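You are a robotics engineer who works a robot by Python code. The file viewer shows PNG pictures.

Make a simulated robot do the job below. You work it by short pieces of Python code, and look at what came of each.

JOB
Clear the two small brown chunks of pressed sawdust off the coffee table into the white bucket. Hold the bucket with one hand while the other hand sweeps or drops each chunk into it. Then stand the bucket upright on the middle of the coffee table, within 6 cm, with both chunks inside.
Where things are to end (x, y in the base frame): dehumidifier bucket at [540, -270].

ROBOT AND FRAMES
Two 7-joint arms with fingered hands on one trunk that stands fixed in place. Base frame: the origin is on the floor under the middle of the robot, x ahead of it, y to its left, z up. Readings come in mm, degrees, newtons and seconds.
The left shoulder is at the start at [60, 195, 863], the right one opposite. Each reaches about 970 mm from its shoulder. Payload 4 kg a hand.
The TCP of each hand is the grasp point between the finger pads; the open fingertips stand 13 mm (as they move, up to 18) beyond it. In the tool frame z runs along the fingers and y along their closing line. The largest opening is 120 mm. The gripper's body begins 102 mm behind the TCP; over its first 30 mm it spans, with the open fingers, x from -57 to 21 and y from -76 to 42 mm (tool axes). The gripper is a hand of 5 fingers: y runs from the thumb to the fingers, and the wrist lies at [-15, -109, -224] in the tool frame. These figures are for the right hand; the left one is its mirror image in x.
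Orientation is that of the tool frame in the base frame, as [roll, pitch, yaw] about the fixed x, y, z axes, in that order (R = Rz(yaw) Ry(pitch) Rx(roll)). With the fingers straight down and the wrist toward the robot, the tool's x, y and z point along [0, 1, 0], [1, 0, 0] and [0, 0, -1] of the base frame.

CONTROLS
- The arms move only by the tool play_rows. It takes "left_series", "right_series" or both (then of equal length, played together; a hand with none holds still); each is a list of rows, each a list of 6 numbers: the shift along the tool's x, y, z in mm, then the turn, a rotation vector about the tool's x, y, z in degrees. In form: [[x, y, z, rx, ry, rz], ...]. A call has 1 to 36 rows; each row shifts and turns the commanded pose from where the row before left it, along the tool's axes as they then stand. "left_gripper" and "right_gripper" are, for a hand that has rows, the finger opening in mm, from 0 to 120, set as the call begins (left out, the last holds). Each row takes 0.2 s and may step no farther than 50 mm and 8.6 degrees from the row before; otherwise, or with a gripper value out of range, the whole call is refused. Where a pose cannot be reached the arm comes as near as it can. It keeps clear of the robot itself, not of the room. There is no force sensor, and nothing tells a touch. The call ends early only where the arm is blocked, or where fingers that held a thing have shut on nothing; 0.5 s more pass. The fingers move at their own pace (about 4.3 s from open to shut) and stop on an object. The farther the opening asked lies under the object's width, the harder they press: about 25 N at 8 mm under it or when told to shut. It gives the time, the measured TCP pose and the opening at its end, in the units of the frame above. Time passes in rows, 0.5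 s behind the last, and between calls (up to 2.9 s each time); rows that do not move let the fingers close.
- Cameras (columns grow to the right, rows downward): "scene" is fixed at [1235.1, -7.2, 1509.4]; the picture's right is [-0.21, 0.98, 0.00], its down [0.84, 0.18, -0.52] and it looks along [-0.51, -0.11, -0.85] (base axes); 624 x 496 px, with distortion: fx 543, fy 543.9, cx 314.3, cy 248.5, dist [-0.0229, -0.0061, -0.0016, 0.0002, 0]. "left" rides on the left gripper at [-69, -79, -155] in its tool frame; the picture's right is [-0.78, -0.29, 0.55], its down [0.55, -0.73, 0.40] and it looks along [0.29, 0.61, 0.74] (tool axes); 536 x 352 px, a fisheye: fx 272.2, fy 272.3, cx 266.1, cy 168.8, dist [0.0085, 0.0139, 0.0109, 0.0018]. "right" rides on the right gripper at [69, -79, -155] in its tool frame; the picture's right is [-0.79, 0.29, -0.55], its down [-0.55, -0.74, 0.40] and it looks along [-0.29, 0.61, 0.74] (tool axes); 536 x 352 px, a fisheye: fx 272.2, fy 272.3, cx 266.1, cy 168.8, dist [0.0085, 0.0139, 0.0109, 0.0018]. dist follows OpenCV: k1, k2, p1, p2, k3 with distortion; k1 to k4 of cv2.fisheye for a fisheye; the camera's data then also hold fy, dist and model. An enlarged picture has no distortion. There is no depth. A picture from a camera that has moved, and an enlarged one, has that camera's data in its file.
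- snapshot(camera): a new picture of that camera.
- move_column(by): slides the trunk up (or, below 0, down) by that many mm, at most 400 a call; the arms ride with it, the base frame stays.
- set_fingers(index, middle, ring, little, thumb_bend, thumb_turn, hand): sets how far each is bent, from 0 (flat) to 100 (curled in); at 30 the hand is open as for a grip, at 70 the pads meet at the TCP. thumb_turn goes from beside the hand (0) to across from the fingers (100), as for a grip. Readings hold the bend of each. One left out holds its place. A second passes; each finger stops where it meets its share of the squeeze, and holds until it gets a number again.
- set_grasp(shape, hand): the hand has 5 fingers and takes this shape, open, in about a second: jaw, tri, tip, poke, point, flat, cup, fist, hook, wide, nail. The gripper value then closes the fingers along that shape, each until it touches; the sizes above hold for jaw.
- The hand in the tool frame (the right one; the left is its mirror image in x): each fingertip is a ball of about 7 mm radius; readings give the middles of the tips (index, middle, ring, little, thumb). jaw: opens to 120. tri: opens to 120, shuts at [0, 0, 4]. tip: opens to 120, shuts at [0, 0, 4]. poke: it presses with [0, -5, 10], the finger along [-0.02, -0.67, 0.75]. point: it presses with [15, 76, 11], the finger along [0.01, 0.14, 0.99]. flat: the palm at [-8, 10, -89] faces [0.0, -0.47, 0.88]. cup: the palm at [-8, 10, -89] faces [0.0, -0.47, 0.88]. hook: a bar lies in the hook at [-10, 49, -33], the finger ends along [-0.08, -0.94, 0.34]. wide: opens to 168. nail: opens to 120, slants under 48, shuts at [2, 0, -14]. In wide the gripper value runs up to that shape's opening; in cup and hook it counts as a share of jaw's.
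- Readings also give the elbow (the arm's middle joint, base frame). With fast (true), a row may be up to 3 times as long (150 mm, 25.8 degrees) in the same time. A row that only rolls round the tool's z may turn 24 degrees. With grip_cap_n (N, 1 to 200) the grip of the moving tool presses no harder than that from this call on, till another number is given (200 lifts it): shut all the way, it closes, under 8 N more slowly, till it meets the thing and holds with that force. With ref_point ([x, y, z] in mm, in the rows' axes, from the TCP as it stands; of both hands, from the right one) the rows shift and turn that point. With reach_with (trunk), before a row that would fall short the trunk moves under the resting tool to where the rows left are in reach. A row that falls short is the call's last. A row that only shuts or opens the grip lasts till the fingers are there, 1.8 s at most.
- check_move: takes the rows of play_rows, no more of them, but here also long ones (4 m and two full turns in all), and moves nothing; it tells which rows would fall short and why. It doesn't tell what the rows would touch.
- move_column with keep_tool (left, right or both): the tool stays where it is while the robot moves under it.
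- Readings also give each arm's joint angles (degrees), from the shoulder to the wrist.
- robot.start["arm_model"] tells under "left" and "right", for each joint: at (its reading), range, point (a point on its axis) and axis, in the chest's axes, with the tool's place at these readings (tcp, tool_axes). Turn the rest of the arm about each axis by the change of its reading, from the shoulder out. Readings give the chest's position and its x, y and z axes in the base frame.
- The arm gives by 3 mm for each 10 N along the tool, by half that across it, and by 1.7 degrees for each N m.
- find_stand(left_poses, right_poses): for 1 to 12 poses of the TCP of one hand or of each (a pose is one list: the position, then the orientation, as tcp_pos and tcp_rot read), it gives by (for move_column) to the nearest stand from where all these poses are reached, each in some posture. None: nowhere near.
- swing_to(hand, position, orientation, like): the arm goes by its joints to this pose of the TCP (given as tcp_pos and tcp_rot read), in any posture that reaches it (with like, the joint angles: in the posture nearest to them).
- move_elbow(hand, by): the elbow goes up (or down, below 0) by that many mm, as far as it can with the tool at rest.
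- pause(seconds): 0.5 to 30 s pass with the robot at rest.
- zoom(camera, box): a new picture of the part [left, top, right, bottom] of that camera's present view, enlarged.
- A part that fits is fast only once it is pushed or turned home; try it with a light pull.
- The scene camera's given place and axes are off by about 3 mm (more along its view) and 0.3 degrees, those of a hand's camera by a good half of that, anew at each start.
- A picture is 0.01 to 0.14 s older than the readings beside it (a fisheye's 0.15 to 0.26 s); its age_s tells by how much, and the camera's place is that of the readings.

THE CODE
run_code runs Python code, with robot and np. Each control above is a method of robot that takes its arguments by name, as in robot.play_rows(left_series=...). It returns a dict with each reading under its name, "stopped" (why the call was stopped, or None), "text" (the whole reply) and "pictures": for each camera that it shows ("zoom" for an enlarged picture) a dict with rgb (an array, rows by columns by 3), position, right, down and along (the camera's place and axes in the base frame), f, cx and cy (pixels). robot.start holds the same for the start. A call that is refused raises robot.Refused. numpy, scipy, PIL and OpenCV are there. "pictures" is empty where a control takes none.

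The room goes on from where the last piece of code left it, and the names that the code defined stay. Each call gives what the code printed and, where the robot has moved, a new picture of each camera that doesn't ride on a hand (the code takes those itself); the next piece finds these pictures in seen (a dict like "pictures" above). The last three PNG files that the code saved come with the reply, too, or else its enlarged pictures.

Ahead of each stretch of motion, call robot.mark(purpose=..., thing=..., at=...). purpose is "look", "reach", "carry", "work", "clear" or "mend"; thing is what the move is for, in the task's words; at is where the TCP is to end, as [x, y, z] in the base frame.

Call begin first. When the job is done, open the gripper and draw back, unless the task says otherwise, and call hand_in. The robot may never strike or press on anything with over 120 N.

Request:
begin()

```text
The code runs in /workdir/runs/start0.
time: 0.0
left_tcp_pos: [557.7, 30.5, 807.5]
left_tcp_rot: [179.9, 0.0, 90.1]
left_grip_width: 119.7
left_shape: jaw
left_bend: [30.0, 30.0, 30.0, 30.0, 30.0, 97.0]
left_fingertips: [[-6.4, 66.3, 5.1], [10.5, 66.8, 4.9], [27.8, 68.1, 0.7], [42.9, 68.7, -17.7], [0.3, -67.7, 1.5]]
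left_joint angles: [-11.6, 18.0, 19.0, 125.6, -79.6, 38.2, 88.3]
left_elbow: [198.4, 270.8, 1183.3]
right_tcp_pos: [463.2, -423.2, 743.6]
right_tcp_rot: [-179.9, 0.1, 89.9]
right_grip_width: 119.9
right_shape: jaw
right_bend: [30.0, 30.0, 30.0, 30.0, 30.0, 97.0]
right_fingertips: [[6.1, 66.4, 5.3], [-11.6, 66.6, 4.2], [-28.6, 67.7, -0.2], [-42.6, 69.0, -18.2], [-0.3, -67.6, 2.7]]
right_joint angles: [33.8, -0.2, 11.0, 126.8, -5.2, 12.1, -24.9]
right_elbow: [91.9, -329.3, 1190.4]
trunk travel left (down, up): [-285.0, 305.0]
chest position: [1.1, -1.0, 866.7]
chest axes: [[1.0, -0.0004, -0.0014], [0.0004, 1.0, 0.0007], [0.0014, -0.0007, 1.0]]
at 0 s; pictures: scene
```

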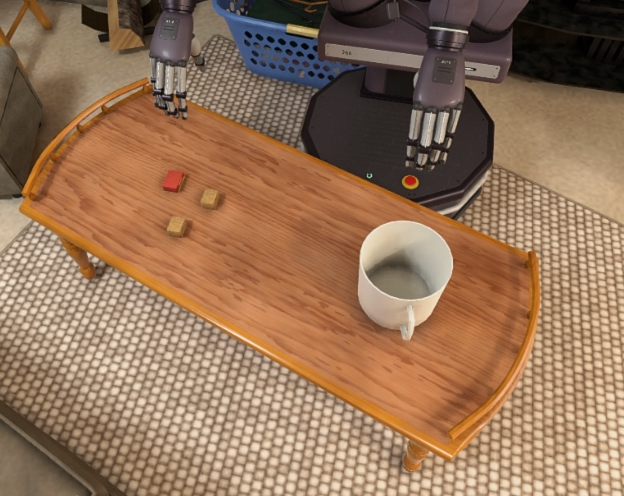

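```python
from PIL import Image
import json
print({k:(v if k not in('pictures',) else None) for k,v in robot.start.items()})
def save(p,name,scale=1):
    im=Image.fromarray(p['rgb'])
    if scale!=1: im=im.resize((int(im.width*scale),int(im.height*scale)),Image.LANCZOS)
    im.save(name)
z1=robot.zoom(camera='scene',box=[340,205,480,350])['pictures']['zoom']
save(z1,'z1.png')
print({k:v for k,v in z1.items() if k!='rgb'}, z1['rgb'].shape)
L0=robot.snapshot(camera='left')['pictures']['left']
R0=robot.snapshot(camera='right')['pictures']['right']
save(L0,'l.png',2);save(R0,'r.png',2)
print({k:v for k,v in L0.items() if k!='rgb'})
print({k:v for k,v in R0.items() if k!='rgb'})
S0=robot.start['pictures']['scene']
print({k:v for k,v in S0.items() if k!='rgb'})
```

```text
{'stopped': None, 'text': 'time: 0.0\nleft_tcp_pos: [557.7, 30.5, 807.5]\nleft_tcp_rot: [179.9, 0.0, 90.1]\nleft_grip_width: 119.7\nleft_shape: jaw\nleft_bend: [30.0, 30.0, 30.0, 30.0, 30.0, 97.0]\nleft_fingertips: [[-6.4, 66.3, 5.1], [10.5, 66.8, 4.9], [27.8, 68.1, 0.7], [42.9, 68.7, -17.7], [0.3, -67.7, 1.5]]\nleft_joint angles: [-11.6, 18.0, 19.0, 125.6, -79.6, 38.2, 88.3]\nleft_elbow: [198.4, 270.8, 1183.3]\nright_tcp_pos: [463.2, -423.2, 743.6]\nright_tcp_rot: [-179.9, 0.1, 89.9]\nright_grip_width: 119.9\nright_shape: jaw\nright_bend: [30.0, 30.0, 30.0, 30.0, 30.0, 97.0]\nright_fingertips: [[6.1, 66.4, 5.3], [-11.6, 66.6, 4.2], [-28.6, 67.7, -0.2], [-42.6, 69.0, -18.2], [-0.3, -67.6, 2.7]]\nright_joint angles: [33.8, -0.2, 11.0, 126.8, -5.2, 12.1, -24.9]\nright_elbow: [91.9, -329.3, 1190.4]\ntrunk travel left (down, up): [-285.0, 305.0]\nchest position: [1.1, -1.0, 866.7]\nchest axes: [[1.0, -0.0004, -0.0014], [0.0004, 1.0, 0.0007], [0.0014, -0.0007, 1.0]]', 'time': 0.0, 'left_tcp_pos': [557.7, 30.5,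 807.5], 'left_tcp_rot': [179.9, 0.0, 90.1], 'left_grip_width': 119.7, 'left_shape': 'jaw', 'left_bend': [30.0, 30.0, 30.0, 30.0, 30.0, 97.0], 'left_fingertips': [[-6.4, 66.3, 5.1], [10.5, 66.8, 4.9], [27.8, 68.1, 0.7], [42.9, 68.7, -17.7], [0.3, -67.7, 1.5]], 'left_joint angles': [-11.6, 18.0, 19.0, 125.6, -79.6, 38.2, 88.3], 'left_elbow': [198.4, 270.8, 1183.3], 'right_tcp_pos': [463.2, -423.2, 743.6], 'right_tcp_rot': [-179.9, 0.1, 89.9], 'right_grip_width': 119.9, 'right_shape': 'jaw', 'right_bend': [30.0, 30.0, 30.0, 30.0, 30.0, 97.0], 'right_fingertips': [[6.1, 66.4, 5.3], [-11.6, 66.6, 4.2], [-28.6, 67.7, -0.2], [-42.6, 69.0, -18.2], [-0.3, -67.6, 2.7]], 'right_joint angles': [33.8, -0.2, 11.0, 126.8, -5.2, 12.1, -24.9], 'right_elbow': [91.9, -329.3, 1190.4], 'trunk travel left (down, up)': [-285.0, 305.0], 'chest position': [1.1, -1.0, 866.7], 'chest axes': [[1.0, -0.0004, -0.0014], [0.0004, 1.0, 0.0007], [0.0014, -0.0007, 1.0]], 'pictures': None, 'arm_model': {'left': {'at': [-11.58, 17.95, 18.97, 125.61, -79.58, 38.17, 88.34], 'range': [[-129.0, 129.0], [-84.0, 118.0], [-147.0, 147.0], [2.0, 147.0], [-164.0, 164.0], [-115.0, 115.0], [-172.0, 172.0]], 'point': [[59.0, 138.2, -160.9], [58.8, 195.3, -4.8], [90.6, 223.7, 91.9], [195.5, 268.5, 313.8], [277.9, 194.2, 270.0], [447.2, 47.3, 161.2], [489.4, 47.2, 105.3]], 'axis': [[-0.0013, 0.3436, 0.9391], [0.2011, 0.92, -0.3363], [-0.3007, -0.2688, -0.9151], [0.4933, 0.7773, -0.3904], [-0.4885, 0.6189, 0.6151], [0.7971, 0.0298, 0.6031], [-0.6034, 0.0014, 0.7975]], 'slides': [False, False, False, False, False, False, False], 'tcp': [556.2, 31.9, -62.3], 'tool_axes': [[0.0002, 1.0, -0.0016], [1.0, -0.0002, 0.0019], [0.0019, -0.0016, -1.0]]}, 'right': {'at': [33.82, -0.25, 11.02, 126.84, -5.16, 12.05, -24.9], 'range': [[-129.0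, 129.0], [-84.0, 118.0], [-147.0, 147.0], [2.0, 147.0], [-164.0, 164.0], [-115.0, 115.0], [-172.0, 172.0]], 'point': [[59.0, -137.1, -160.7], [58.8, -194.0, -4.5], [58.3, -229.9, 94.9], [91.9, -327.6, 322.0], [196.4, -356.1, 272.1], [352.8, -436.3, 95.6], [395.0, -436.4, 39.7]], 'axis': [[0.0013, 0.3422, -0.9396], [0.5563, 0.7806, 0.2851], [-0.0049, -0.34, 0.9404], [0.3871, 0.8665, 0.3152], [0.7408, -0.0887, -0.6658], [0.3362, 0.9071, 0.2532], [0.6031, -0.0009, -0.7977]], 'slides': [False, False, False, False, False, False, False], 'tcp': [461.8, -421.5, -127.9], 'tool_axes': [[0.0004, 1.0, -0.0008], [1.0, -0.0004, 0.0016], [0.0016, -0.0008, -1.0]]}}}
{'position': array([1235.1,   -7.2, 1509.4]), 'right': array([-0.2077,  0.9782,  0.    ]), 'down': array([ 0.8359,  0.1775, -0.5194]), 'along': array([-0.508 , -0.1079, -0.8546]), 'f': 1856.2, 'cx': -16.3, 'cy': 148.4, 'age_s': 0.095} (497, 624, 3)
{'position': array([478.9, -39.1, 964. ]), 'right': array([-0.2921, -0.785 , -0.5464]), 'down': array([-0.7345,  0.5501, -0.3976]), 'along': array([ 0.6126,  0.2852, -0.7372]), 'f': 272.2, 'cx': 266.1, 'cy': 168.8, 'fy': 272.3, 'dist': array([0.0085, 0.0139, 0.0109, 0.0018]), 'model': 'fisheye', 'age_s': 0.181}
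{'position': array([ 383.9, -353.2,  899.2]), 'right': array([ 0.2909, -0.785 ,  0.5469]), 'down': array([-0.7357, -0.549 , -0.3966]), 'along': array([ 0.6116, -0.287 , -0.7372]), 'f': 272.2, 'cx': 266.1, 'cy': 168.8, 'fy': 272.3, 'dist': array([0.0085, 0.0139, 0.0109, 0.0018]), 'model': 'fisheye', 'age_s': 0.24}
{'position': array([1235.1,   -7.2, 1509.4]), 'right': array([-0.2077,  0.9782,  0.    ]), 'down': array([ 0.8359,  0.1775, -0.5194]), 'along': array([-0.508 , -0.1079, -0.8546]), 'f': 543.0, 'cx': 314.3, 'cy': 248.5, 'fy': 543.9, 'dist': array([-0.0229, -0.0061, -0.0016,  0.0002,  0.    ]), 'model': 'radial', 'age_s': 0.095}
at 0 s; pictures: z1.png, l.png, r.png
```

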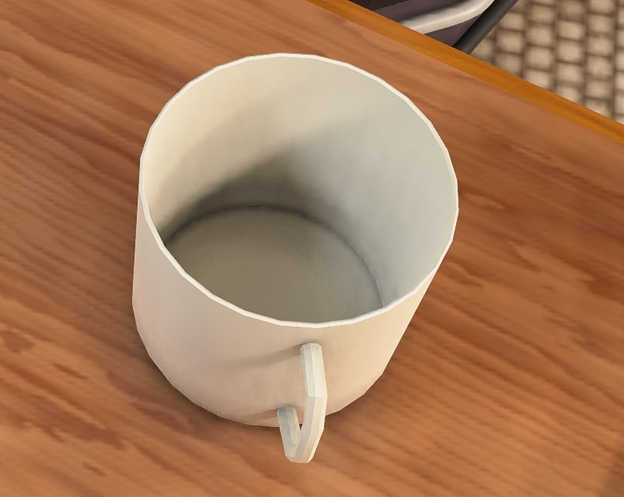

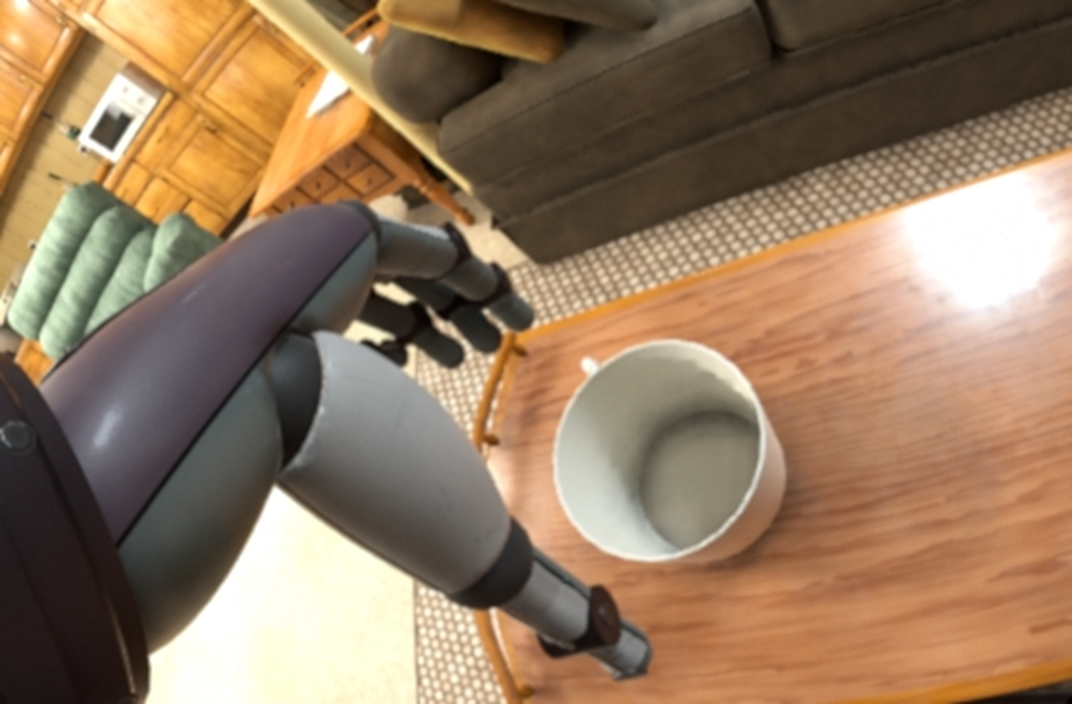

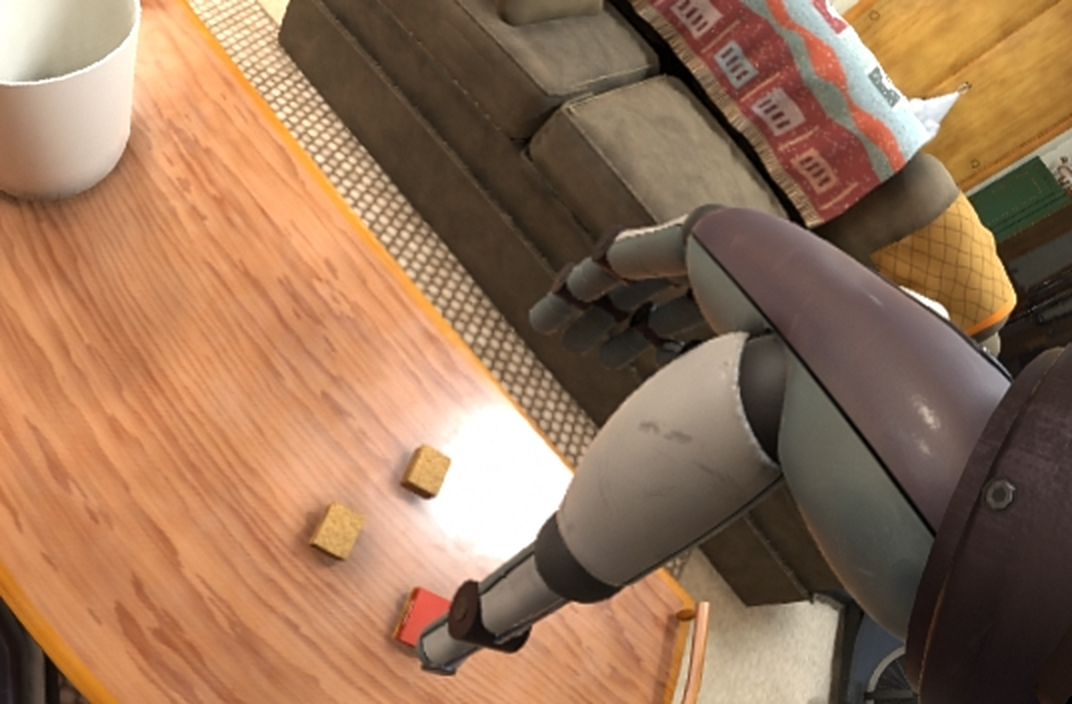

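```python
import cv2
from scipy.spatial.transform import Rotation as Rot
from scipy.optimize import least_squares
def ray(p,u,v):
    m=p.get('model')
    K=np.array([[p['f'],0,p['cx']],[0,p.get('fy',p['f']),p['cy']],[0,0,1.]])
    pt=np.array([[[u,v]]],float)
    if m=='fisheye': xy=cv2.fisheye.undistortPoints(pt,K,np.array(p['dist'],float))[0,0]
    elif m=='radial': xy=cv2.undistortPoints(pt,K,np.array(p['dist'],float))[0,0]
    else: xy=[(u-p['cx'])/K[0,0],(v-p['cy'])/K[1,1]]
    d=xy[0]*np.array(p['right'])+xy[1]*np.array(p['down'])+np.array(p['along'])
    return np.array(p['position'],float),d/np.linalg.norm(d)
def proj(p,X):
    X=np.atleast_2d(np.array(X,float))-p['position']
    c=np.stack([X@p['right'],X@p['down'],X@p['along']],1)
    m=p.get('model')
    K=np.array([[p['f'],0,p['cx']],[0,p.get('fy',p['f']),p['cy']],[0,0,1.]])
    if m=='fisheye': return cv2.fisheye.projectPoints(c[:,None,:],np.zeros(3),np.zeros(3),K,np.array(p['dist'],float))[0][:,0]
    return cv2.projectPoints(c,np.zeros(3),np.zeros(3),K,np.array(p['dist'],float) if m=='radial' else None)[0][:,0]
def tri(*rays):
    A=np.zeros((3,3));b=np.zeros(3)
    for o,d in rays:
        M=np.eye(3)-np.outer(d,d);A+=M;b+=M@o
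    X=np.linalg.solve(A,b)
    return X,[round(float(np.linalg.norm(np.cross(X-o,d))),1) for o,d in rays]
def atz(p,u,v,z):
    o,d=ray(p,u,v);return o+d*(z-o[2])/d[2]
z2=robot.zoom(camera='scene',box=[140,160,245,245])['pictures']['zoom'];save(z2,'z2.png',1.5)
z3=robot.zoom(camera='right',box=[135,205,255,330])['pictures']['zoom'];save(z3,'z3.png',1.5)
z4=robot.zoom(camera='left',box=[260,155,410,295])['pictures']['zoom'];save(z4,'z4.png',1.5)
print(z2['rgb'].shape,z3['rgb'].shape,z4['rgb'].shape)
```

```text
(497, 624, 3) (536, 536, 3) (536, 536, 3)
at 0 s; pictures: z2.png, z3.png, z4.png
```

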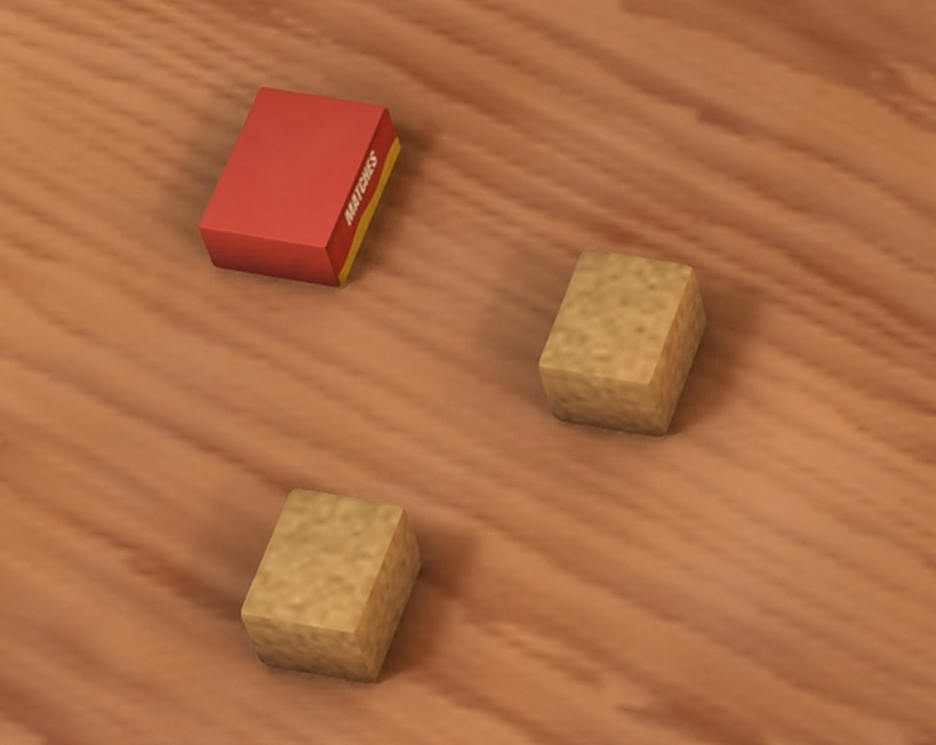

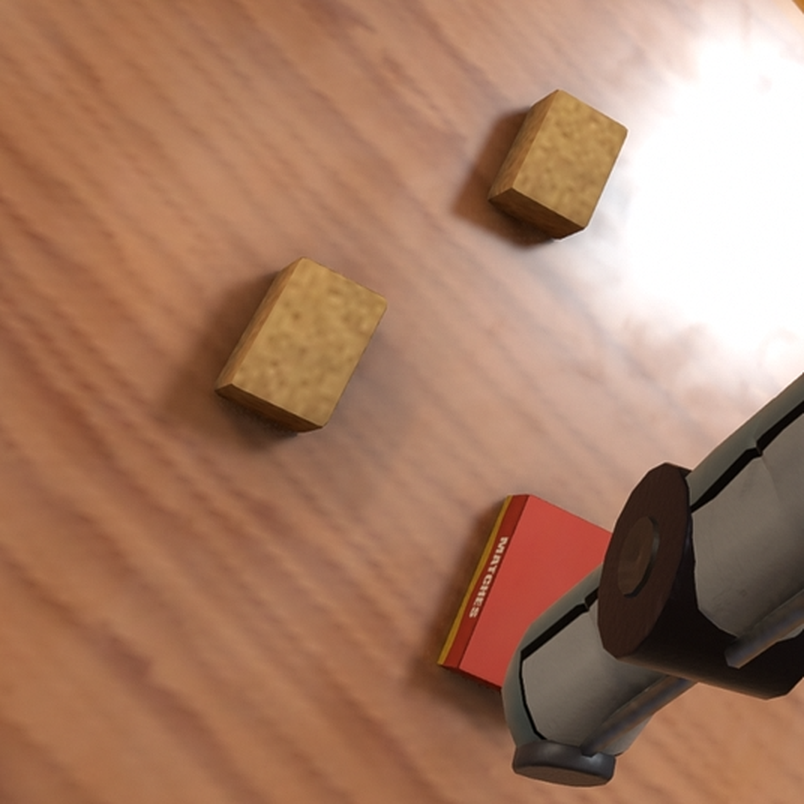

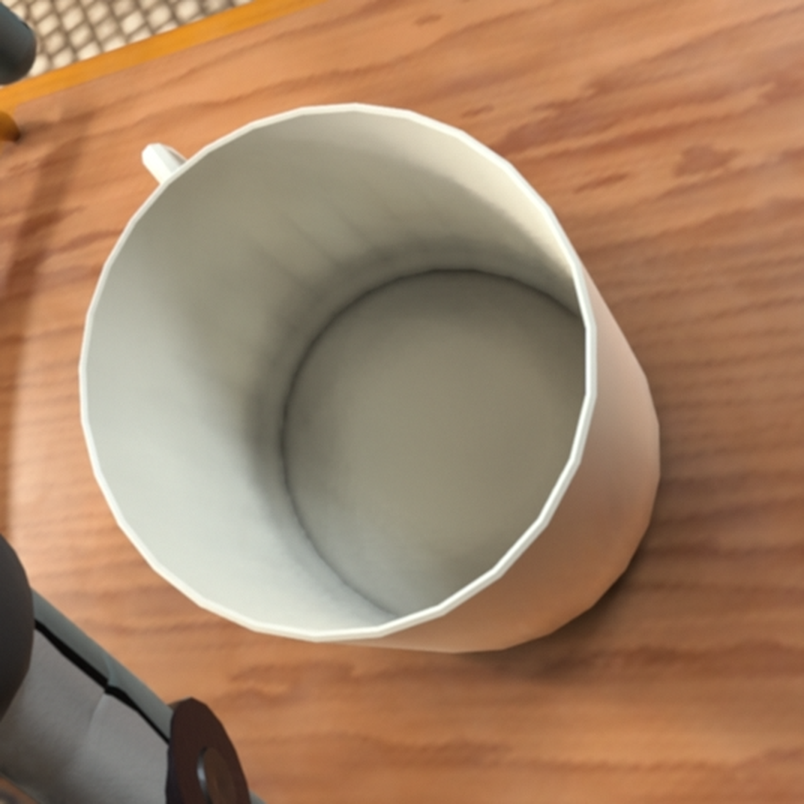

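```python
def r15(p,u,v,s=1.5): return ray(p,(u+0.5)/s-0.5,(v+0.5)/s-0.5)
A_s=[(582,251),(692,265),(649,384),(540,364),(706,322)]
A_r=[(323,427),(231,383),(303,257),(387,299),(215,391)]
B_s=[(292,489),(404,507),(355,632),(242,613),(421,566)]
B_r=[(584,227),(512,187),(560,89),(627,129),(488,200)]
for n,s,r in(('A',A_s,A_r),('B',B_s,B_r)):
    for a,b in zip(s,r):
        X,e=tri(r15(z2,*a),r15(z3,*b));print(n,X.round(1),e)
for a,b in (((326,247),(528,494)),((341,286),(507,497)),((401,148),(438,663)),((387,107),(457,668))):
    X,e=tri(r15(z2,*a),r15(z3,*b));print('M',X.round(1),e)
# rim
rim_s=[(283,54),(322,57),(360,68),(398,90),(428,120),(449,156),(458,195),(456,232),(441,266),(415,294),(376,315),(321,327),(275,323),(232,308),(194,283),(163,250),(145,213),(139,172),(145,135),(165,104),(195,78),(235,60)]
rim_l=[(354,103),(411,112),(464,132),(512,164),(553,210),(582,265),(596,328),(596,393),(581,461),(548,524),(500,577),(443,614),(381,636),(317,641),(254,631),(198,605),(152,567),(116,521),(92,469),(80,415),(80,363),(88,311),(105,262),(131,218),(165,180),(205,148),(252,122),(303,107)]
def fit_circ(sets,x0):
    def res(q):
        out=[]
        for rays in sets:
            for o,d in rays:
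                P=o+d*(q[2]-o[2])/d[2];out.append(np.hypot(P[0]-q[0],P[1]-q[1])-q[3])
        return out
    s=least_squares(res,x0);return s.x,np.round(s.fun,1)
print(fit_circ([[r15(z1,*a,1) for a in rim_s],[r15(z4,*a) for a in rim_l]],[650,50,600,90]))
```

```text
A [ 459.5 -458.3  401.8] [1.1, 1.1]
A [ 459.3 -424.6  403.9] [1.2, 1.2]
A [ 502.5 -424.5  403.5] [1.5, 1.5]
A [ 502.6 -456.8  404.3] [1.4, 1.4]
A [ 459.3 -425.   376.2] [1.5, 1.5]
B [ 557.9 -512.2  403.1] [1.5, 1.5]
B [ 557.6 -479.3  403.7] [1.8, 1.8]
B [ 600.5 -479.1  403.9] [2.2, 2.2]
B [ 600.6 -511.8  403.3] [1.8, 1.8]
B [ 558.6 -480.1  375. ] [1.9, 1.9]
M [ 468.8 -535.4  395.1] [1.4, 1.4]
M [ 468.3 -535.5  375.5] [1.5, 1.5]
M [ 414.5 -535.6  375. ] [1.7, 1.7]
M [ 414.2 -535.9  394. ] [1.5, 1.5]
(array([651.52675096,  58.68945276, 552.18403018,  94.95956632]), array([-1.6, -0.6,  0.5,  1. ,  1. ,  1.3,  1.6,  2.5,  2.4,  1.7,  0.3,
       -0.1, -0.8, -1.7, -2.6, -2.4, -2.4, -1.9, -0.7, -1.4, -1.5, -1.4,
        1.4,  1.2,  1.6,  2.1,  2.1,  2.1,  1.5,  1.1,  1.2,  0.8,  0.4,
       -0.2, -0.4, -0.8, -0.8, -1.1, -1.4, -1.3, -1.2, -1. , -1.4, -0.9,
       -0.2, -0. , -0.2,  0. ,  0.8,  1.2]))
at 0 s; pictures: none, as the robot has not moved
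```

```python
z5=robot.zoom(camera='right',box=[0,0,110,110])['pictures']['zoom'];save(z5,'z5.png',1.5)
z6=robot.zoom(camera='scene',box=[380,290,435,345])['pictures']['zoom'];save(z6,'z6.png',1.5)
bot_s=[(168,241),(190,221),(220,209),(255,204),(290,211),(325,226),(355,251),(375,282),(382,305)]
bot_l=[(580,317),(530,287),(470,271),(420,274),(370,292),(325,330),(295,385),(285,440),(289,490),(310,545),(345,585),(395,614)]
print(fit_circ([[r15(z1,*a,1) for a in bot_s],[r15(z4,*a) for a in bot_l]],[650,50,400,90]))
for u,v in [(20,209),(451,459),(535,255),(148,82),(300,152),(250,343)]:
    print(atz(S0,u,v,375).round())
save(S0,'s.png',2)
```

```text
(array([651.06915759,  58.20665299, 383.6608736 ,  80.57079699]), array([-2.5, -0.9, -0.7,  0.6, -0.2,  0.8,  1.8,  2.6,  3. ,  1.6,  0.7,
        0.9,  0.6,  0.6, -0.4, -1.7, -2.1, -1.4, -0.3, -0.8, -2.2]))
[ 603. -917.  375.]
[983. 217. 375.]
[468. 379. 375.]
[  92. -763.  375.]
[ 267. -253.  375.]
[ 830. -239.  375.]
at 0 s; pictures: z5.png, z6.png, s.png
```

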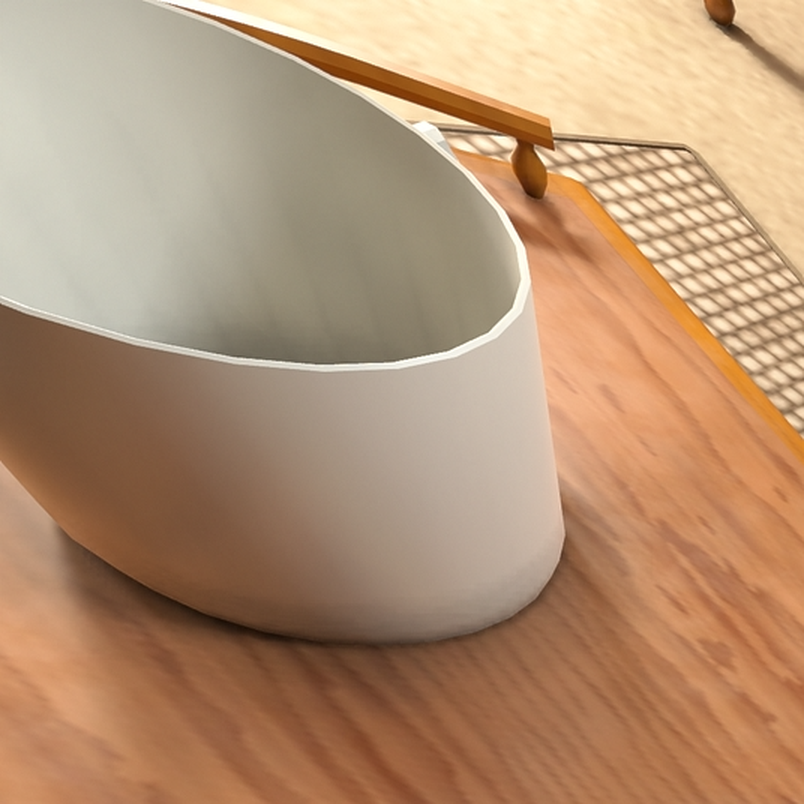

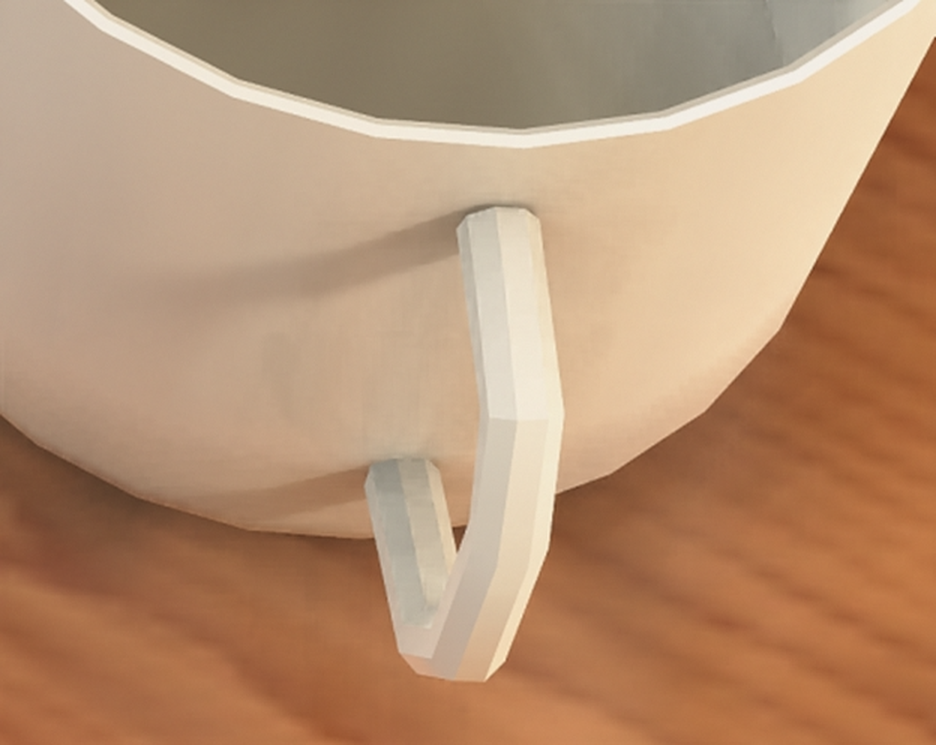

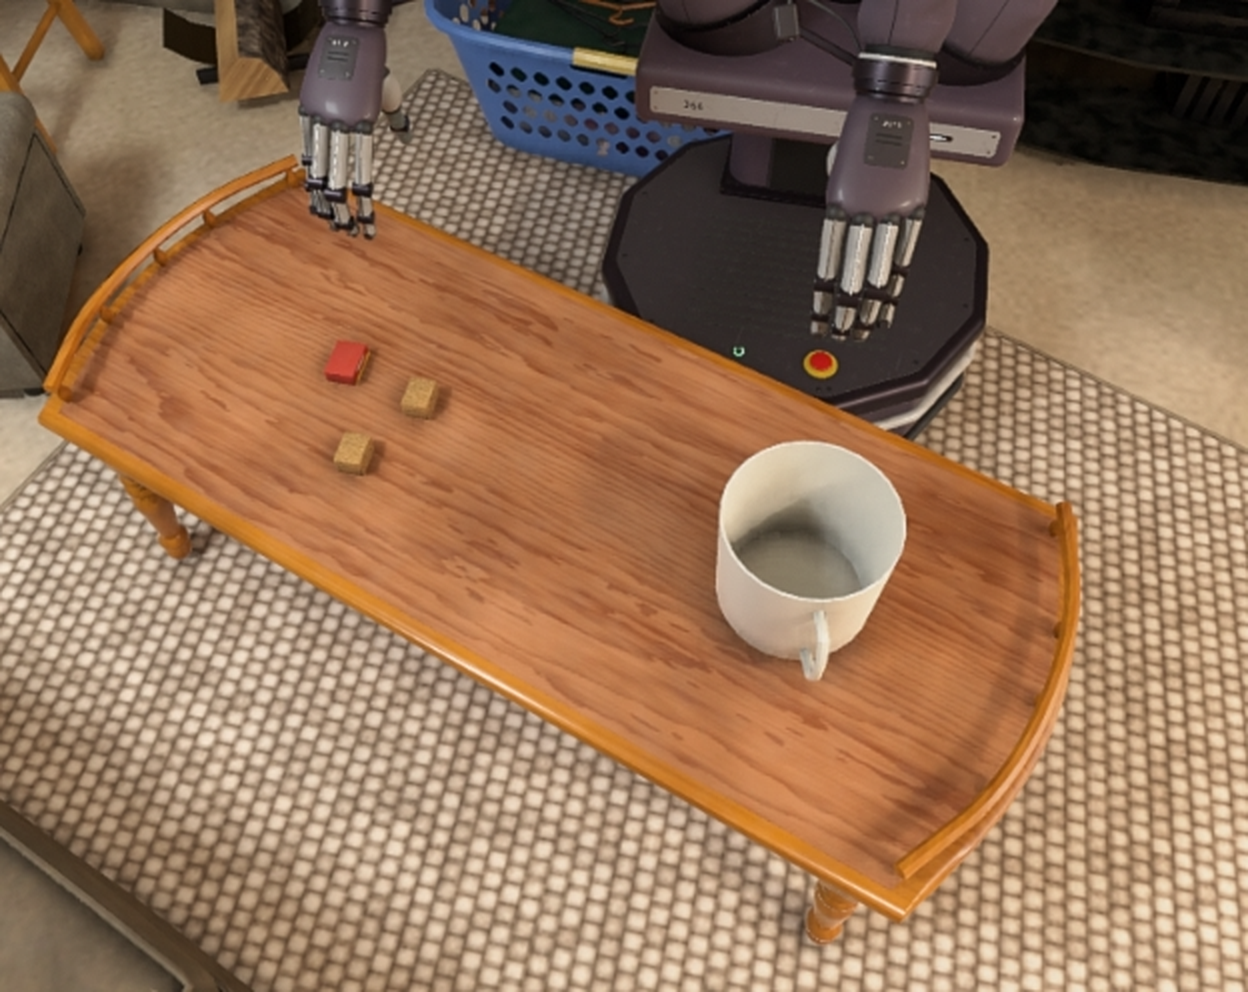

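```python
h1=robot.zoom(camera='scene',box=[385,75,490,180])['pictures']['zoom'];save(h1,'h1.png',1.5)
h2=robot.zoom(camera='left',box=[160,85,285,200])['pictures']['zoom'];save(h2,'h2.png',1.5)
h3=robot.zoom(camera='scene',box=[125,20,230,125])['pictures']['zoom'];save(h3,'h3.png',1.5)
```

```text
at 0 s; pictures: h1.png, h2.png, h3.png
```

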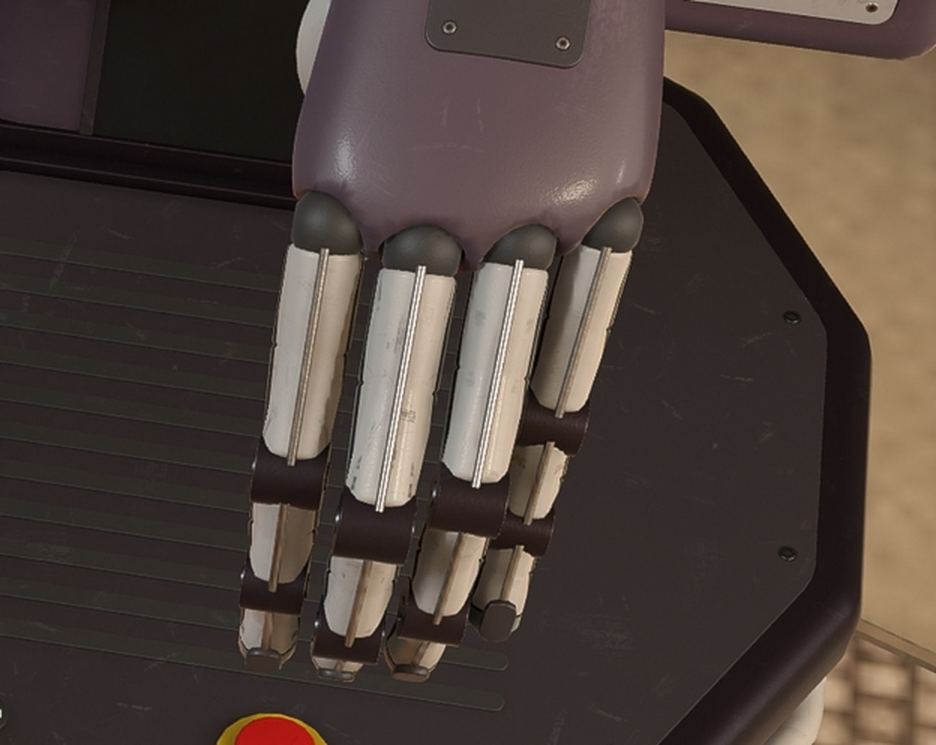

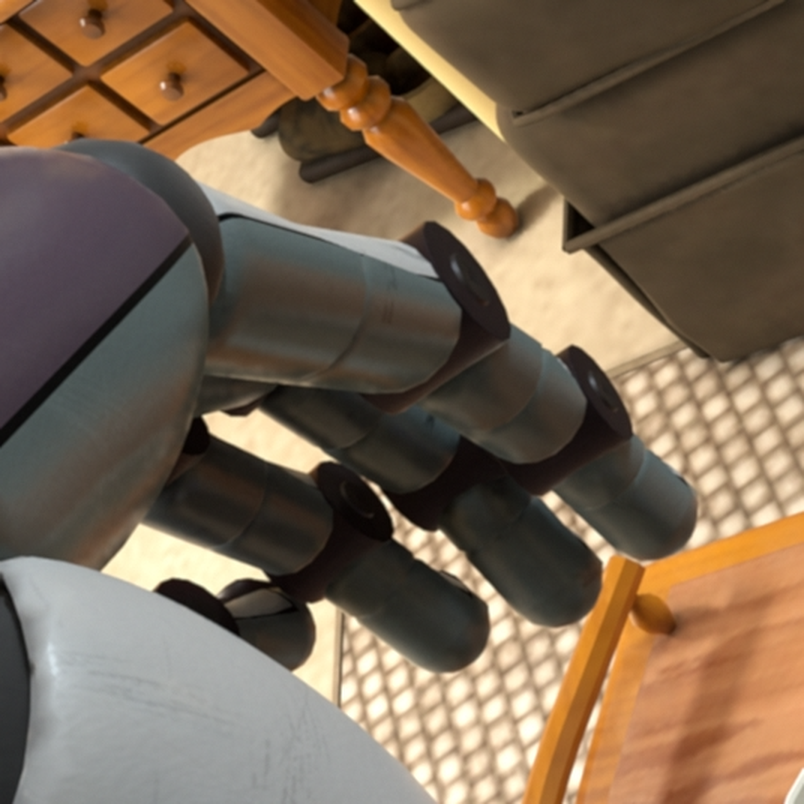

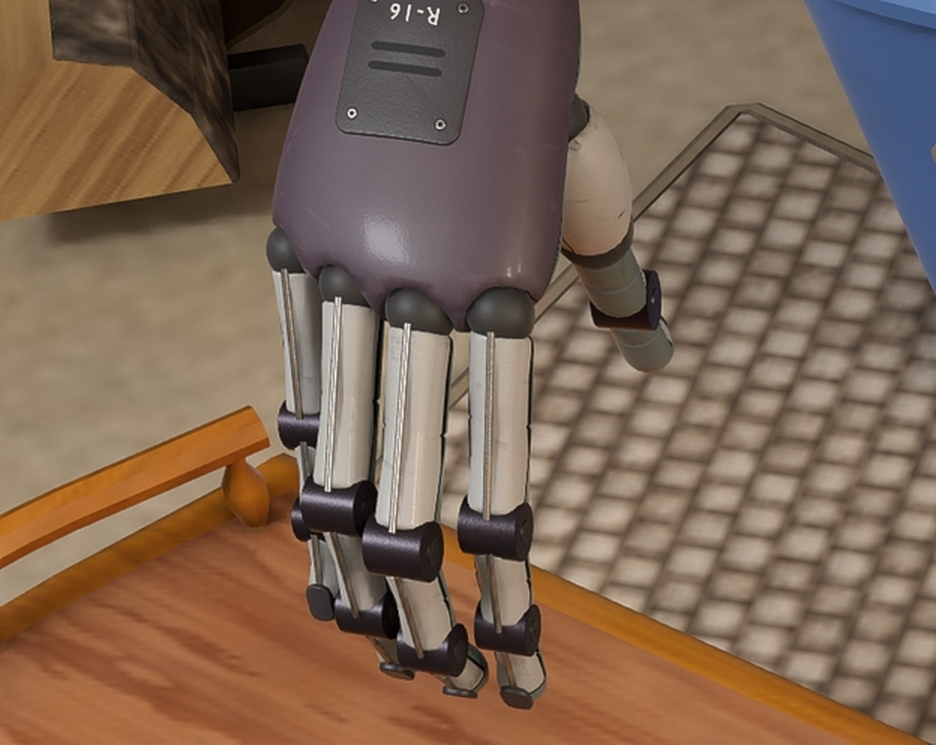

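```python
def Rm(rpy): return Rot.from_euler('xyz',rpy,degrees=True).as_matrix()
st=robot.start
def tool(X,h,s=None):
    s=s or st
    return Rm(s[h+'_tcp_rot']).T@(np.array(X)-np.array(s[h+'_tcp_pos']))
for n,a,b in(('MCP',(327,222),(110,250)),('PIP',(290,480),(425,325)),('DIP',(274,593),(560,422)),('tip',(268,640),(650,512)),('midDIP',(348,640),(450,465)),('midtip',(340,655),(555,580)),('rDIP',(433,622),(325,535)),('rtip',(415,652),(443,627))):
    X,e=tri(r15(h1,*a),r15(h2,*b));print(n,tool(X,'left').round(),e)
for n,a,b in(('tCMC',(560,115),(770,400)),('tMCP',(600,240),(578,555)),('tIP',(626,300),(490,617)),('ttip',(648,345),(445,645))):
    X,e=tri(r15(h3,*a),r15(R0,*b,2));print(n,tool(X,'right').round(),e)
# handle
for n,a,b in(('handle top corner',(520,420),(160,160)),):
    print(n,tri(r15(z6,*a),r15(z4,*b),r15(z5,428,135)))
for u,v in[(500,225),(402,480)]:
    o,d=r15(z6,u,v)
    for t in np.arange(900,1400,0.5):
        P=o+d*t
        if np.hypot(P[0]-651.5,P[1]-58.5)<83+12*(P[2]-375)/177: print(P.round());break
```

```text
MCP [-11.  32. -97.] [0.3, 0.3]
PIP [ -9.  63. -49.] [0.9, 0.9]
DIP [ -7.  70. -18.] [0.8, 0.8]
tip [-6. 66.  3.] [0.9, 0.9]
midDIP [ 12.  79. -16.] [0.6, 0.6]
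midtip [12. 67.  3.] [0.8, 0.8]
rDIP [ 30.  75. -23.] [0.7, 0.7]
rtip [28. 67. -2.] [0.9, 0.9]
tCMC [  10.  -24. -110.] [1.2, 1.2]
tMCP [  3. -41. -55.] [2.0, 2.0]
tIP [  0. -56. -21.] [1.0, 1.0]
ttip [ -1. -66.   4.] [1.2, 1.2]
handle top corner (array([773.73727915,  87.18062246, 524.54940545]), [2.6, 2.5, 1.7])
[741.  84. 521.]
[733.  84. 408.]
at 0 s; pictures: none, as the robot has not moved
```

```python
rim_r=[(0,301),(150,348),(240,362),(320,369),(395,367),(455,355),(499,335),(524,306),(530,275),(523,244),(496,199),(456,154),(405,117),(350,84),(290,51),(220,21)]
q,e=fit_circ([[r15(z1,*a,1) for a in rim_s],[r15(z4,*a) for a in rim_l],[r15(z5,*a) for a in rim_r]],[650,50,600,90]);print(q,e)
from scipy.interpolate import CubicSpline
from scipy.spatial.transform import Slerp
Rdown=np.array([[0,1,0],[1,0,0],[0,0,-1.]])
def Rz(a): return Rot.from_euler('z',a,degrees=True).as_matrix()
def Rx(a): return Rot.from_euler('x',a,degrees=True).as_matrix()
def ori(az,tilt=0): return Rz(az)@Rdown@Rx(-tilt)   # tilt: fingers swing toward tool +y, wrist leans back
def rpy(R): return Rot.from_matrix(R).as_euler('xyz',degrees=True)
def pose(h): return np.array(st[h+'_tcp_pos'],float),Rm(st[h+'_tcp_rot'])
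def bez(P,n=400):
    P=np.array(P,float);t=np.linspace(0,1,n)[:,None,None];Q=np.repeat(P[None],n,0)
    while Q.shape[1]>1: Q=Q[:,:-1]*(1-t)+Q[:,1:]*t
    return Q[:,0]
def rounded(P,r):
    P=[np.array(p,float) for p in P];out=[P[0][None]]
    r=[r]*(len(P)-2) if np.isscalar(r) else r
    for i in range(1,len(P)-1):
        a=P[i-1]-P[i];b=P[i+1]-P[i];la=np.linalg.norm(a);lb=np.linalg.norm(b)
        ra=min(r[i-1],la*(1 if i==1 else .5));rb=min(r[i-1],lb*(1 if i==len(P)-2 else .5))
        out.append(bez([P[i]+a/la*ra,P[i],P[i]+b/lb*rb],60))
    out.append(P[-1][None]);return np.vstack(out)
def ease(n,a=.3,b=.4):
    t=(np.arange(2000)+.5)/2000
    v=np.minimum(np.sin(np.clip(t/a,0,1)*np.pi/2),np.sin(np.clip((1-t)/b,0,1)*np.pi/2))
    s=np.r_[0,np.cumsum(v)];s/=s[-1]
    return np.interp(np.arange(1,n+1)/n,np.linspace(0,1,2001),s)
def path(C,Ra,Rb,n,rot=(0,1),a=.3,b=.4):
    d=np.r_[0,np.cumsum(np.linalg.norm(np.diff(C,axis=0),axis=1))];s=ease(n,a,b)*d[-1]
    P=np.stack([np.interp(s,d,C[:,k]) for k in range(3)],1)
    t=np.clip((np.arange(1,n+1)/n-rot[0])/(rot[1]-rot[0]),0,1)
    u=np.clip(np.interp(t,np.linspace(0,1,201),np.r_[0,ease(200,.3,.3)]),0,1)
    Rs=Slerp([0,1],Rot.from_matrix([Ra,Rb]))(u).as_matrix()
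    return list(zip(P,Rs))
def rows(p0,R0,poses):
    out=[]
    for p,R in poses:
        out.append([float(x) for x in np.r_[R0.T@(p-p0),Rot.from_matrix(R0.T@R).as_rotvec(degrees=True)].round(3)]);p0,R0=p,R
    a=np.array(out);print('rows',len(out),'max step',np.linalg.norm(a[:,:3],axis=1).max().round(1),np.linalg.norm(a[:,3:],axis=1).max().round(1))
    return out
BC=np.array([q[0],q[1],0])
AZ=-55;RG=ori(AZ,19);print(RG.round(2))
inw=np.array([np.cos(np.radians(AZ)),np.sin(np.radians(AZ)),0])
pinch=BC-inw*88.4-RG[:,0]*9+[0,0,q[2]-64]
PG=pinch-RG[:,2]*4;print(PG)
p0,Rl=pose('left')
C=rounded([p0,PG+[0,0,140]-inw*3,PG],[70])
PL=path(C,Rl,RG,18,rot=(0,.6),a=.25,b=.55)
for p,R in PL: print(p.round(),rpy(R).round())
rowsL=rows(p0,Rl,PL)
print(robot.check_move(left_series=rowsL)['text'])
# later poses
D=Rz(-15);GOAL=np.array([540,-270,0.])
PE=GOAL+D@(PG-BC);RE=D@RG
print(PE)
print(robot.check_move(left_series=rowsL+rows(PG,RG,[(PG+[0,0,50],RG),(PE+[0,0,50],RE),(PE,RE)]))['text'])
pr,Rr=pose('right')
print(robot.check_move(right_series=rows(pr,Rr,[(np.array([481,-439,392.]),ori(0)),(np.array([481,-439,620.]),ori(0)),(np.array([540,-275,620.]),ori(20)),(np.array([540,-275,520.]),ori(20)),(np.array([540,-275,620.]),ori(20)),(np.array([579,-493,600.]),ori(0)),(np.array([579,-493,392.]),ori(0))]))['text'])
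```

```text
[651.78373283  58.39808825 551.85881474  95.25199271] [-1.5 -0.4  0.8  1.3  1.3  1.6  1.7  2.5  2.2  1.5 -0.1 -0.7 -1.6 -2.5
 -3.4 -3.2 -3.1 -2.5 -1.2 -1.8 -1.7 -1.4  0.9  0.6  1.   1.4  1.5  1.5
  1.   0.7  0.8  0.6  0.2 -0.3 -0.4 -0.8 -0.7 -0.9 -1.3 -1.1 -1.  -0.9
 -1.3 -0.9 -0.3 -0.2 -0.5 -0.3  0.4  0.7 -1.2  0.7  0.   0.5  1.   1.3
  1.8  1.7  1.4  1.1  0.9  2.3  0.9 -0.3  0.3 -0.6]
[[ 0.82  0.54  0.19]
 [ 0.57 -0.77 -0.27]
 [ 0.    0.33 -0.95]]
[592.96025457 126.71570031 491.64088904]
[558.  33. 804.] [179.   0.  89.]
[561.  39. 792.] [178.   1.  84.]
[564.  49. 775.] [176.   2.  78.]
[568.  61. 753.] [174.   2.  72.]
[572.  74. 730.] [171.   2.  65.]
[577.  87. 707.] [169.   2.  59.]
[581. 100. 684.] [167.   2.  52.]
[585. 110. 660.] [164.   1.  46.]
[588. 119. 635.] [163.   1.  40.]
[590. 124. 610.] [161.   0.  36.]
[591. 127. 585.] [161.  -0.  35.]
[592. 128. 562.] [161.  -0.  35.]
[592. 128. 542.] [161.  -0.  35.]
[593. 127. 524.] [161.  -0.  35.]
[593. 127. 510.] [161.  -0.  35.]
[593. 127. 500.] [161.  -0.  35.]
[593. 127. 494.] [161.  -0.  35.]
[593. 127. 492.] [161.  -0.  35.]
rows 18 max step 26.7 6.9
every row is in reach
left fingertips at the last pose, as now bent (base frame): [[625.0, 70.0, 509.0], [639.0, 80.0, 509.0], [652.0, 90.0, 514.0], [662.0, 103.0, 531.0], [557.0, 178.0, 468.0]]
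[ 500.86278228 -188.78561764  491.64088904]
rows 3 max step 328.7 15.0
every row is in reach
left fingertips at the last pose, as now bent (base frame): [[516.0, -251.0, 509.0], [532.0, -246.0, 509.0], [548.0, -239.0, 514.0], [561.0, -230.0, 532.0], [478.0, -129.0, 469.0]]
rows 7 max step 352.4 20.0
every row is in reach
right fingertips at the last pose, as now bent (base frame): [[646.0, -485.0, 386.0], [646.0, -502.0, 386.0], [647.0, -519.0, 391.0], [648.0, -534.0, 409.0], [512.0, -491.0, 389.0]]
at 0 s; pictures: scene
```

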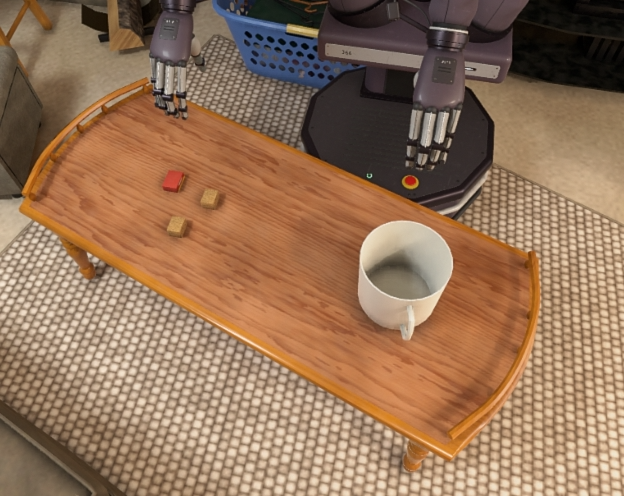

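```python
def show(h):
    print('stopped',st['stopped'],'t',st['time'])
    for k in('tcp_pos','tcp_rot','grip_width','bend','fingertips','joint angles','elbow'): print(' ',h,k,st[h+'_'+k])
robot.mark(purpose='reach',thing='white bucket',at=[float(x) for x in PG.round()])
st=robot.play_rows(left_series=rowsL,left_gripper=52)
show('left')
save(robot.snapshot(camera='left')['pictures']['left'],'l.png',2)
za=robot.zoom(camera='scene',box=[340,170,520,350])['pictures']['zoom'];save(za,'z1.png',1.5)
```

```text
stopped None t 4.4
  left tcp_pos [593.0, 127.5, 494.1]
  left tcp_rot [161.1, 0.2, 34.9]
  left grip_width 51.8
  left bend [53.0, 53.0, 53.0, 53.0, 53.0, 100.0]
  left fingertips [[-6.3, 33.4, 5.5], [10.3, 33.5, 4.5], [27.0, 33.5, 0.0], [41.6, 35.3, -15.1], [-0.1, -33.1, 4.0]]
  left joint angles [59.3, 73.2, 42.3, 109.9, -154.2, -1.0, 48.3]
  left elbow [256.3, 483.8, 836.2]
at 4 s; pictures: scene, l.png, z1.png
```

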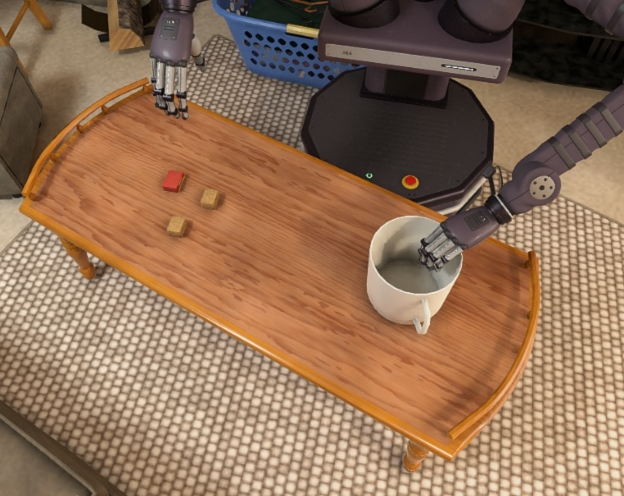

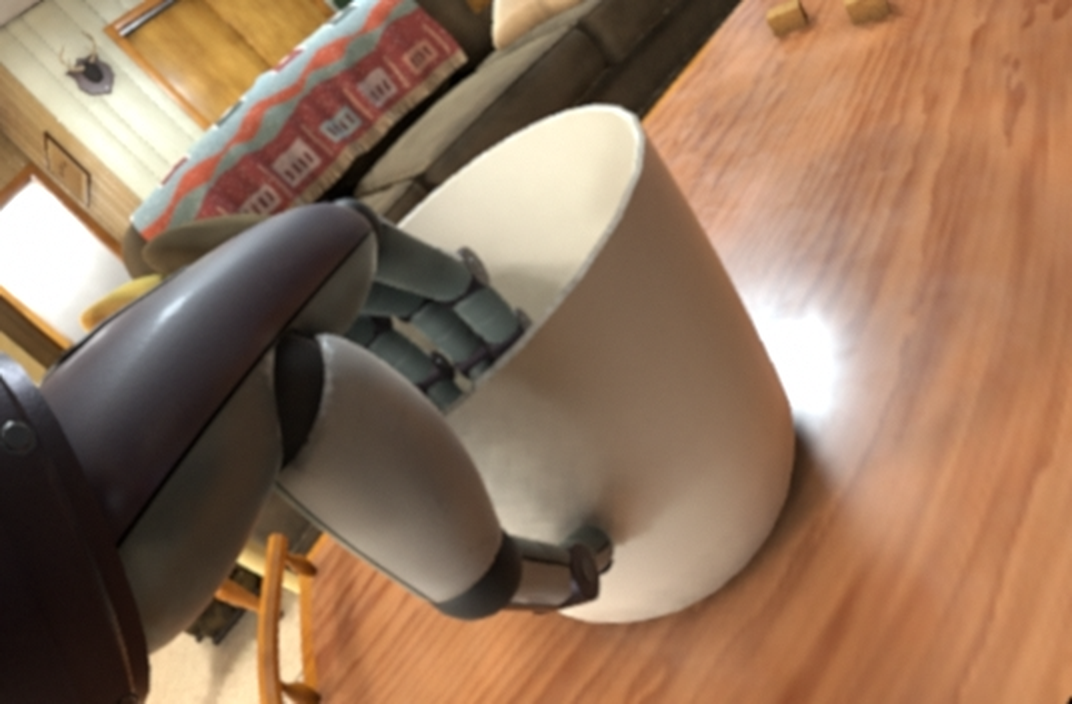

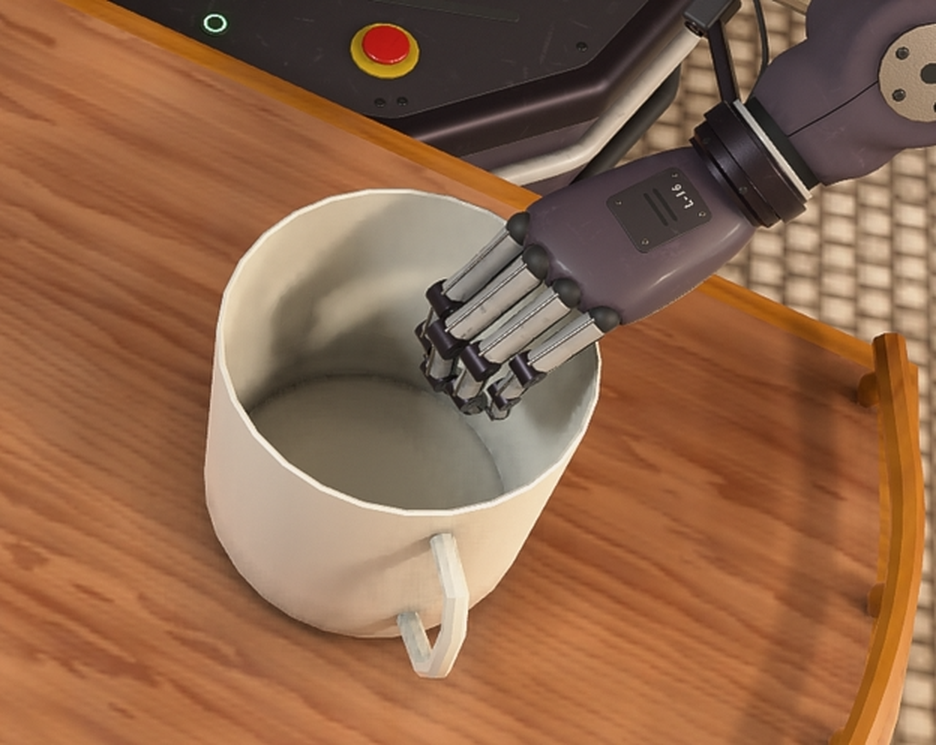

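```python
zb=robot.zoom(camera='left',box=[150,35,420,320])['pictures']['zoom'];save(zb,'z2.png',1.5)
zc=robot.zoom(camera='right',box=[0,0,110,110])['pictures']['zoom'];save(zc,'z3.png',1.5)
sn=robot.snapshot(camera='left');print(sn['text']); print(st['text'])
rim_a=[(368,189),(414,190),(460,200),(502,219),(598,345),(601,385),(594,425),(571,461),(536,490),(490,510),(437,516),(383,511),(329,493),(281,463),(245,424),(222,380),(215,336),(221,294),(240,255),(273,224),(318,201)]
def fit_xy(rays,z):
    P=np.array([o+d*(z-o[2])/d[2] for o,d in rays])
    s=least_squares(lambda q:np.hypot(P[:,0]-q[0],P[:,1]-q[1])-q[2],[P[:,0].mean(),P[:,1].mean(),95]);return s.x.round(1),s.fun.round(1)
print(fit_xy([r15(za,*a) for a in rim_a],552));print(fit_xy([r15(z1,*a,1) for a in rim_s],552))
```

```text
taken
time: 4.4
left_tcp_pos: [593.0, 127.5, 494.1]
left_tcp_rot: [161.1, 0.2, 34.9]
left_grip_width: 51.8
left_shape: jaw
left_bend: [53.0, 53.0, 53.0, 53.0, 53.0, 100.0]
left_fingertips: [[-6.3, 33.4, 5.5], [10.3, 33.5, 4.5], [27.0, 33.5, 0.0], [41.6, 35.3, -15.1], [-0.1, -33.1, 4.0]]
left_joint angles: [59.3, 73.2, 42.3, 109.9, -154.2, -1.0, 48.3]
left_elbow: [256.3, 483.8, 836.2]
right_tcp_pos: [464.1, -422.2, 742.0]
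right_tcp_rot: [-179.9, 0.1, 89.8]
right_grip_width: 119.9
right_shape: jaw
right_bend: [30.0, 30.0, 30.0, 30.0, 30.0, 97.0]
right_fingertips: [[6.1, 66.4, 5.3], [-11.6, 66.6, 4.2], [-28.6, 67.7, -0.2], [-42.6, 69.0, -18.2], [-0.3, -67.6, 2.7]]
right_joint angles: [33.8, -0.3, 11.0, 126.8, -5.3, 12.1, -24.7]
right_elbow: [91.9, -329.3, 1190.4]
left joints allow a turn about the tool's z of: [270.0, -50.0]
trunk travel left (down, up): [-285.0, 305.0]
chest position: [0.6, -1.0, 867.7]
chest axes: [[1.0, -0.0001, -0.0015], [0.0001, 1.0, 0.0], [0.0015, 0.0, 1.0]]
(array([634.9,  78.6,  95.3]), array([-0. , -0.6, -0.8, -1.3, -0.9, -0. ,  1.7,  1.6,  1.1,  0.5, -1. ,
       -1.4, -1.4, -0.9, -0.5,  0.4,  0.6,  1. ,  1.5,  0.5, -0.3]))
(array([651.2,  60.7,  94.7]), array([-1.1, -0.6,  0. ,  0.1, -0.3, -0.3, -0.1,  0.8,  0.9,  0.6, -0.4,
       -0.1, -0.3, -0.6, -1. , -0.4, -0.1,  0.4,  1.6,  0.7,  0.2, -0.2]))
at 4 s; pictures: z2.png, z3.png
```

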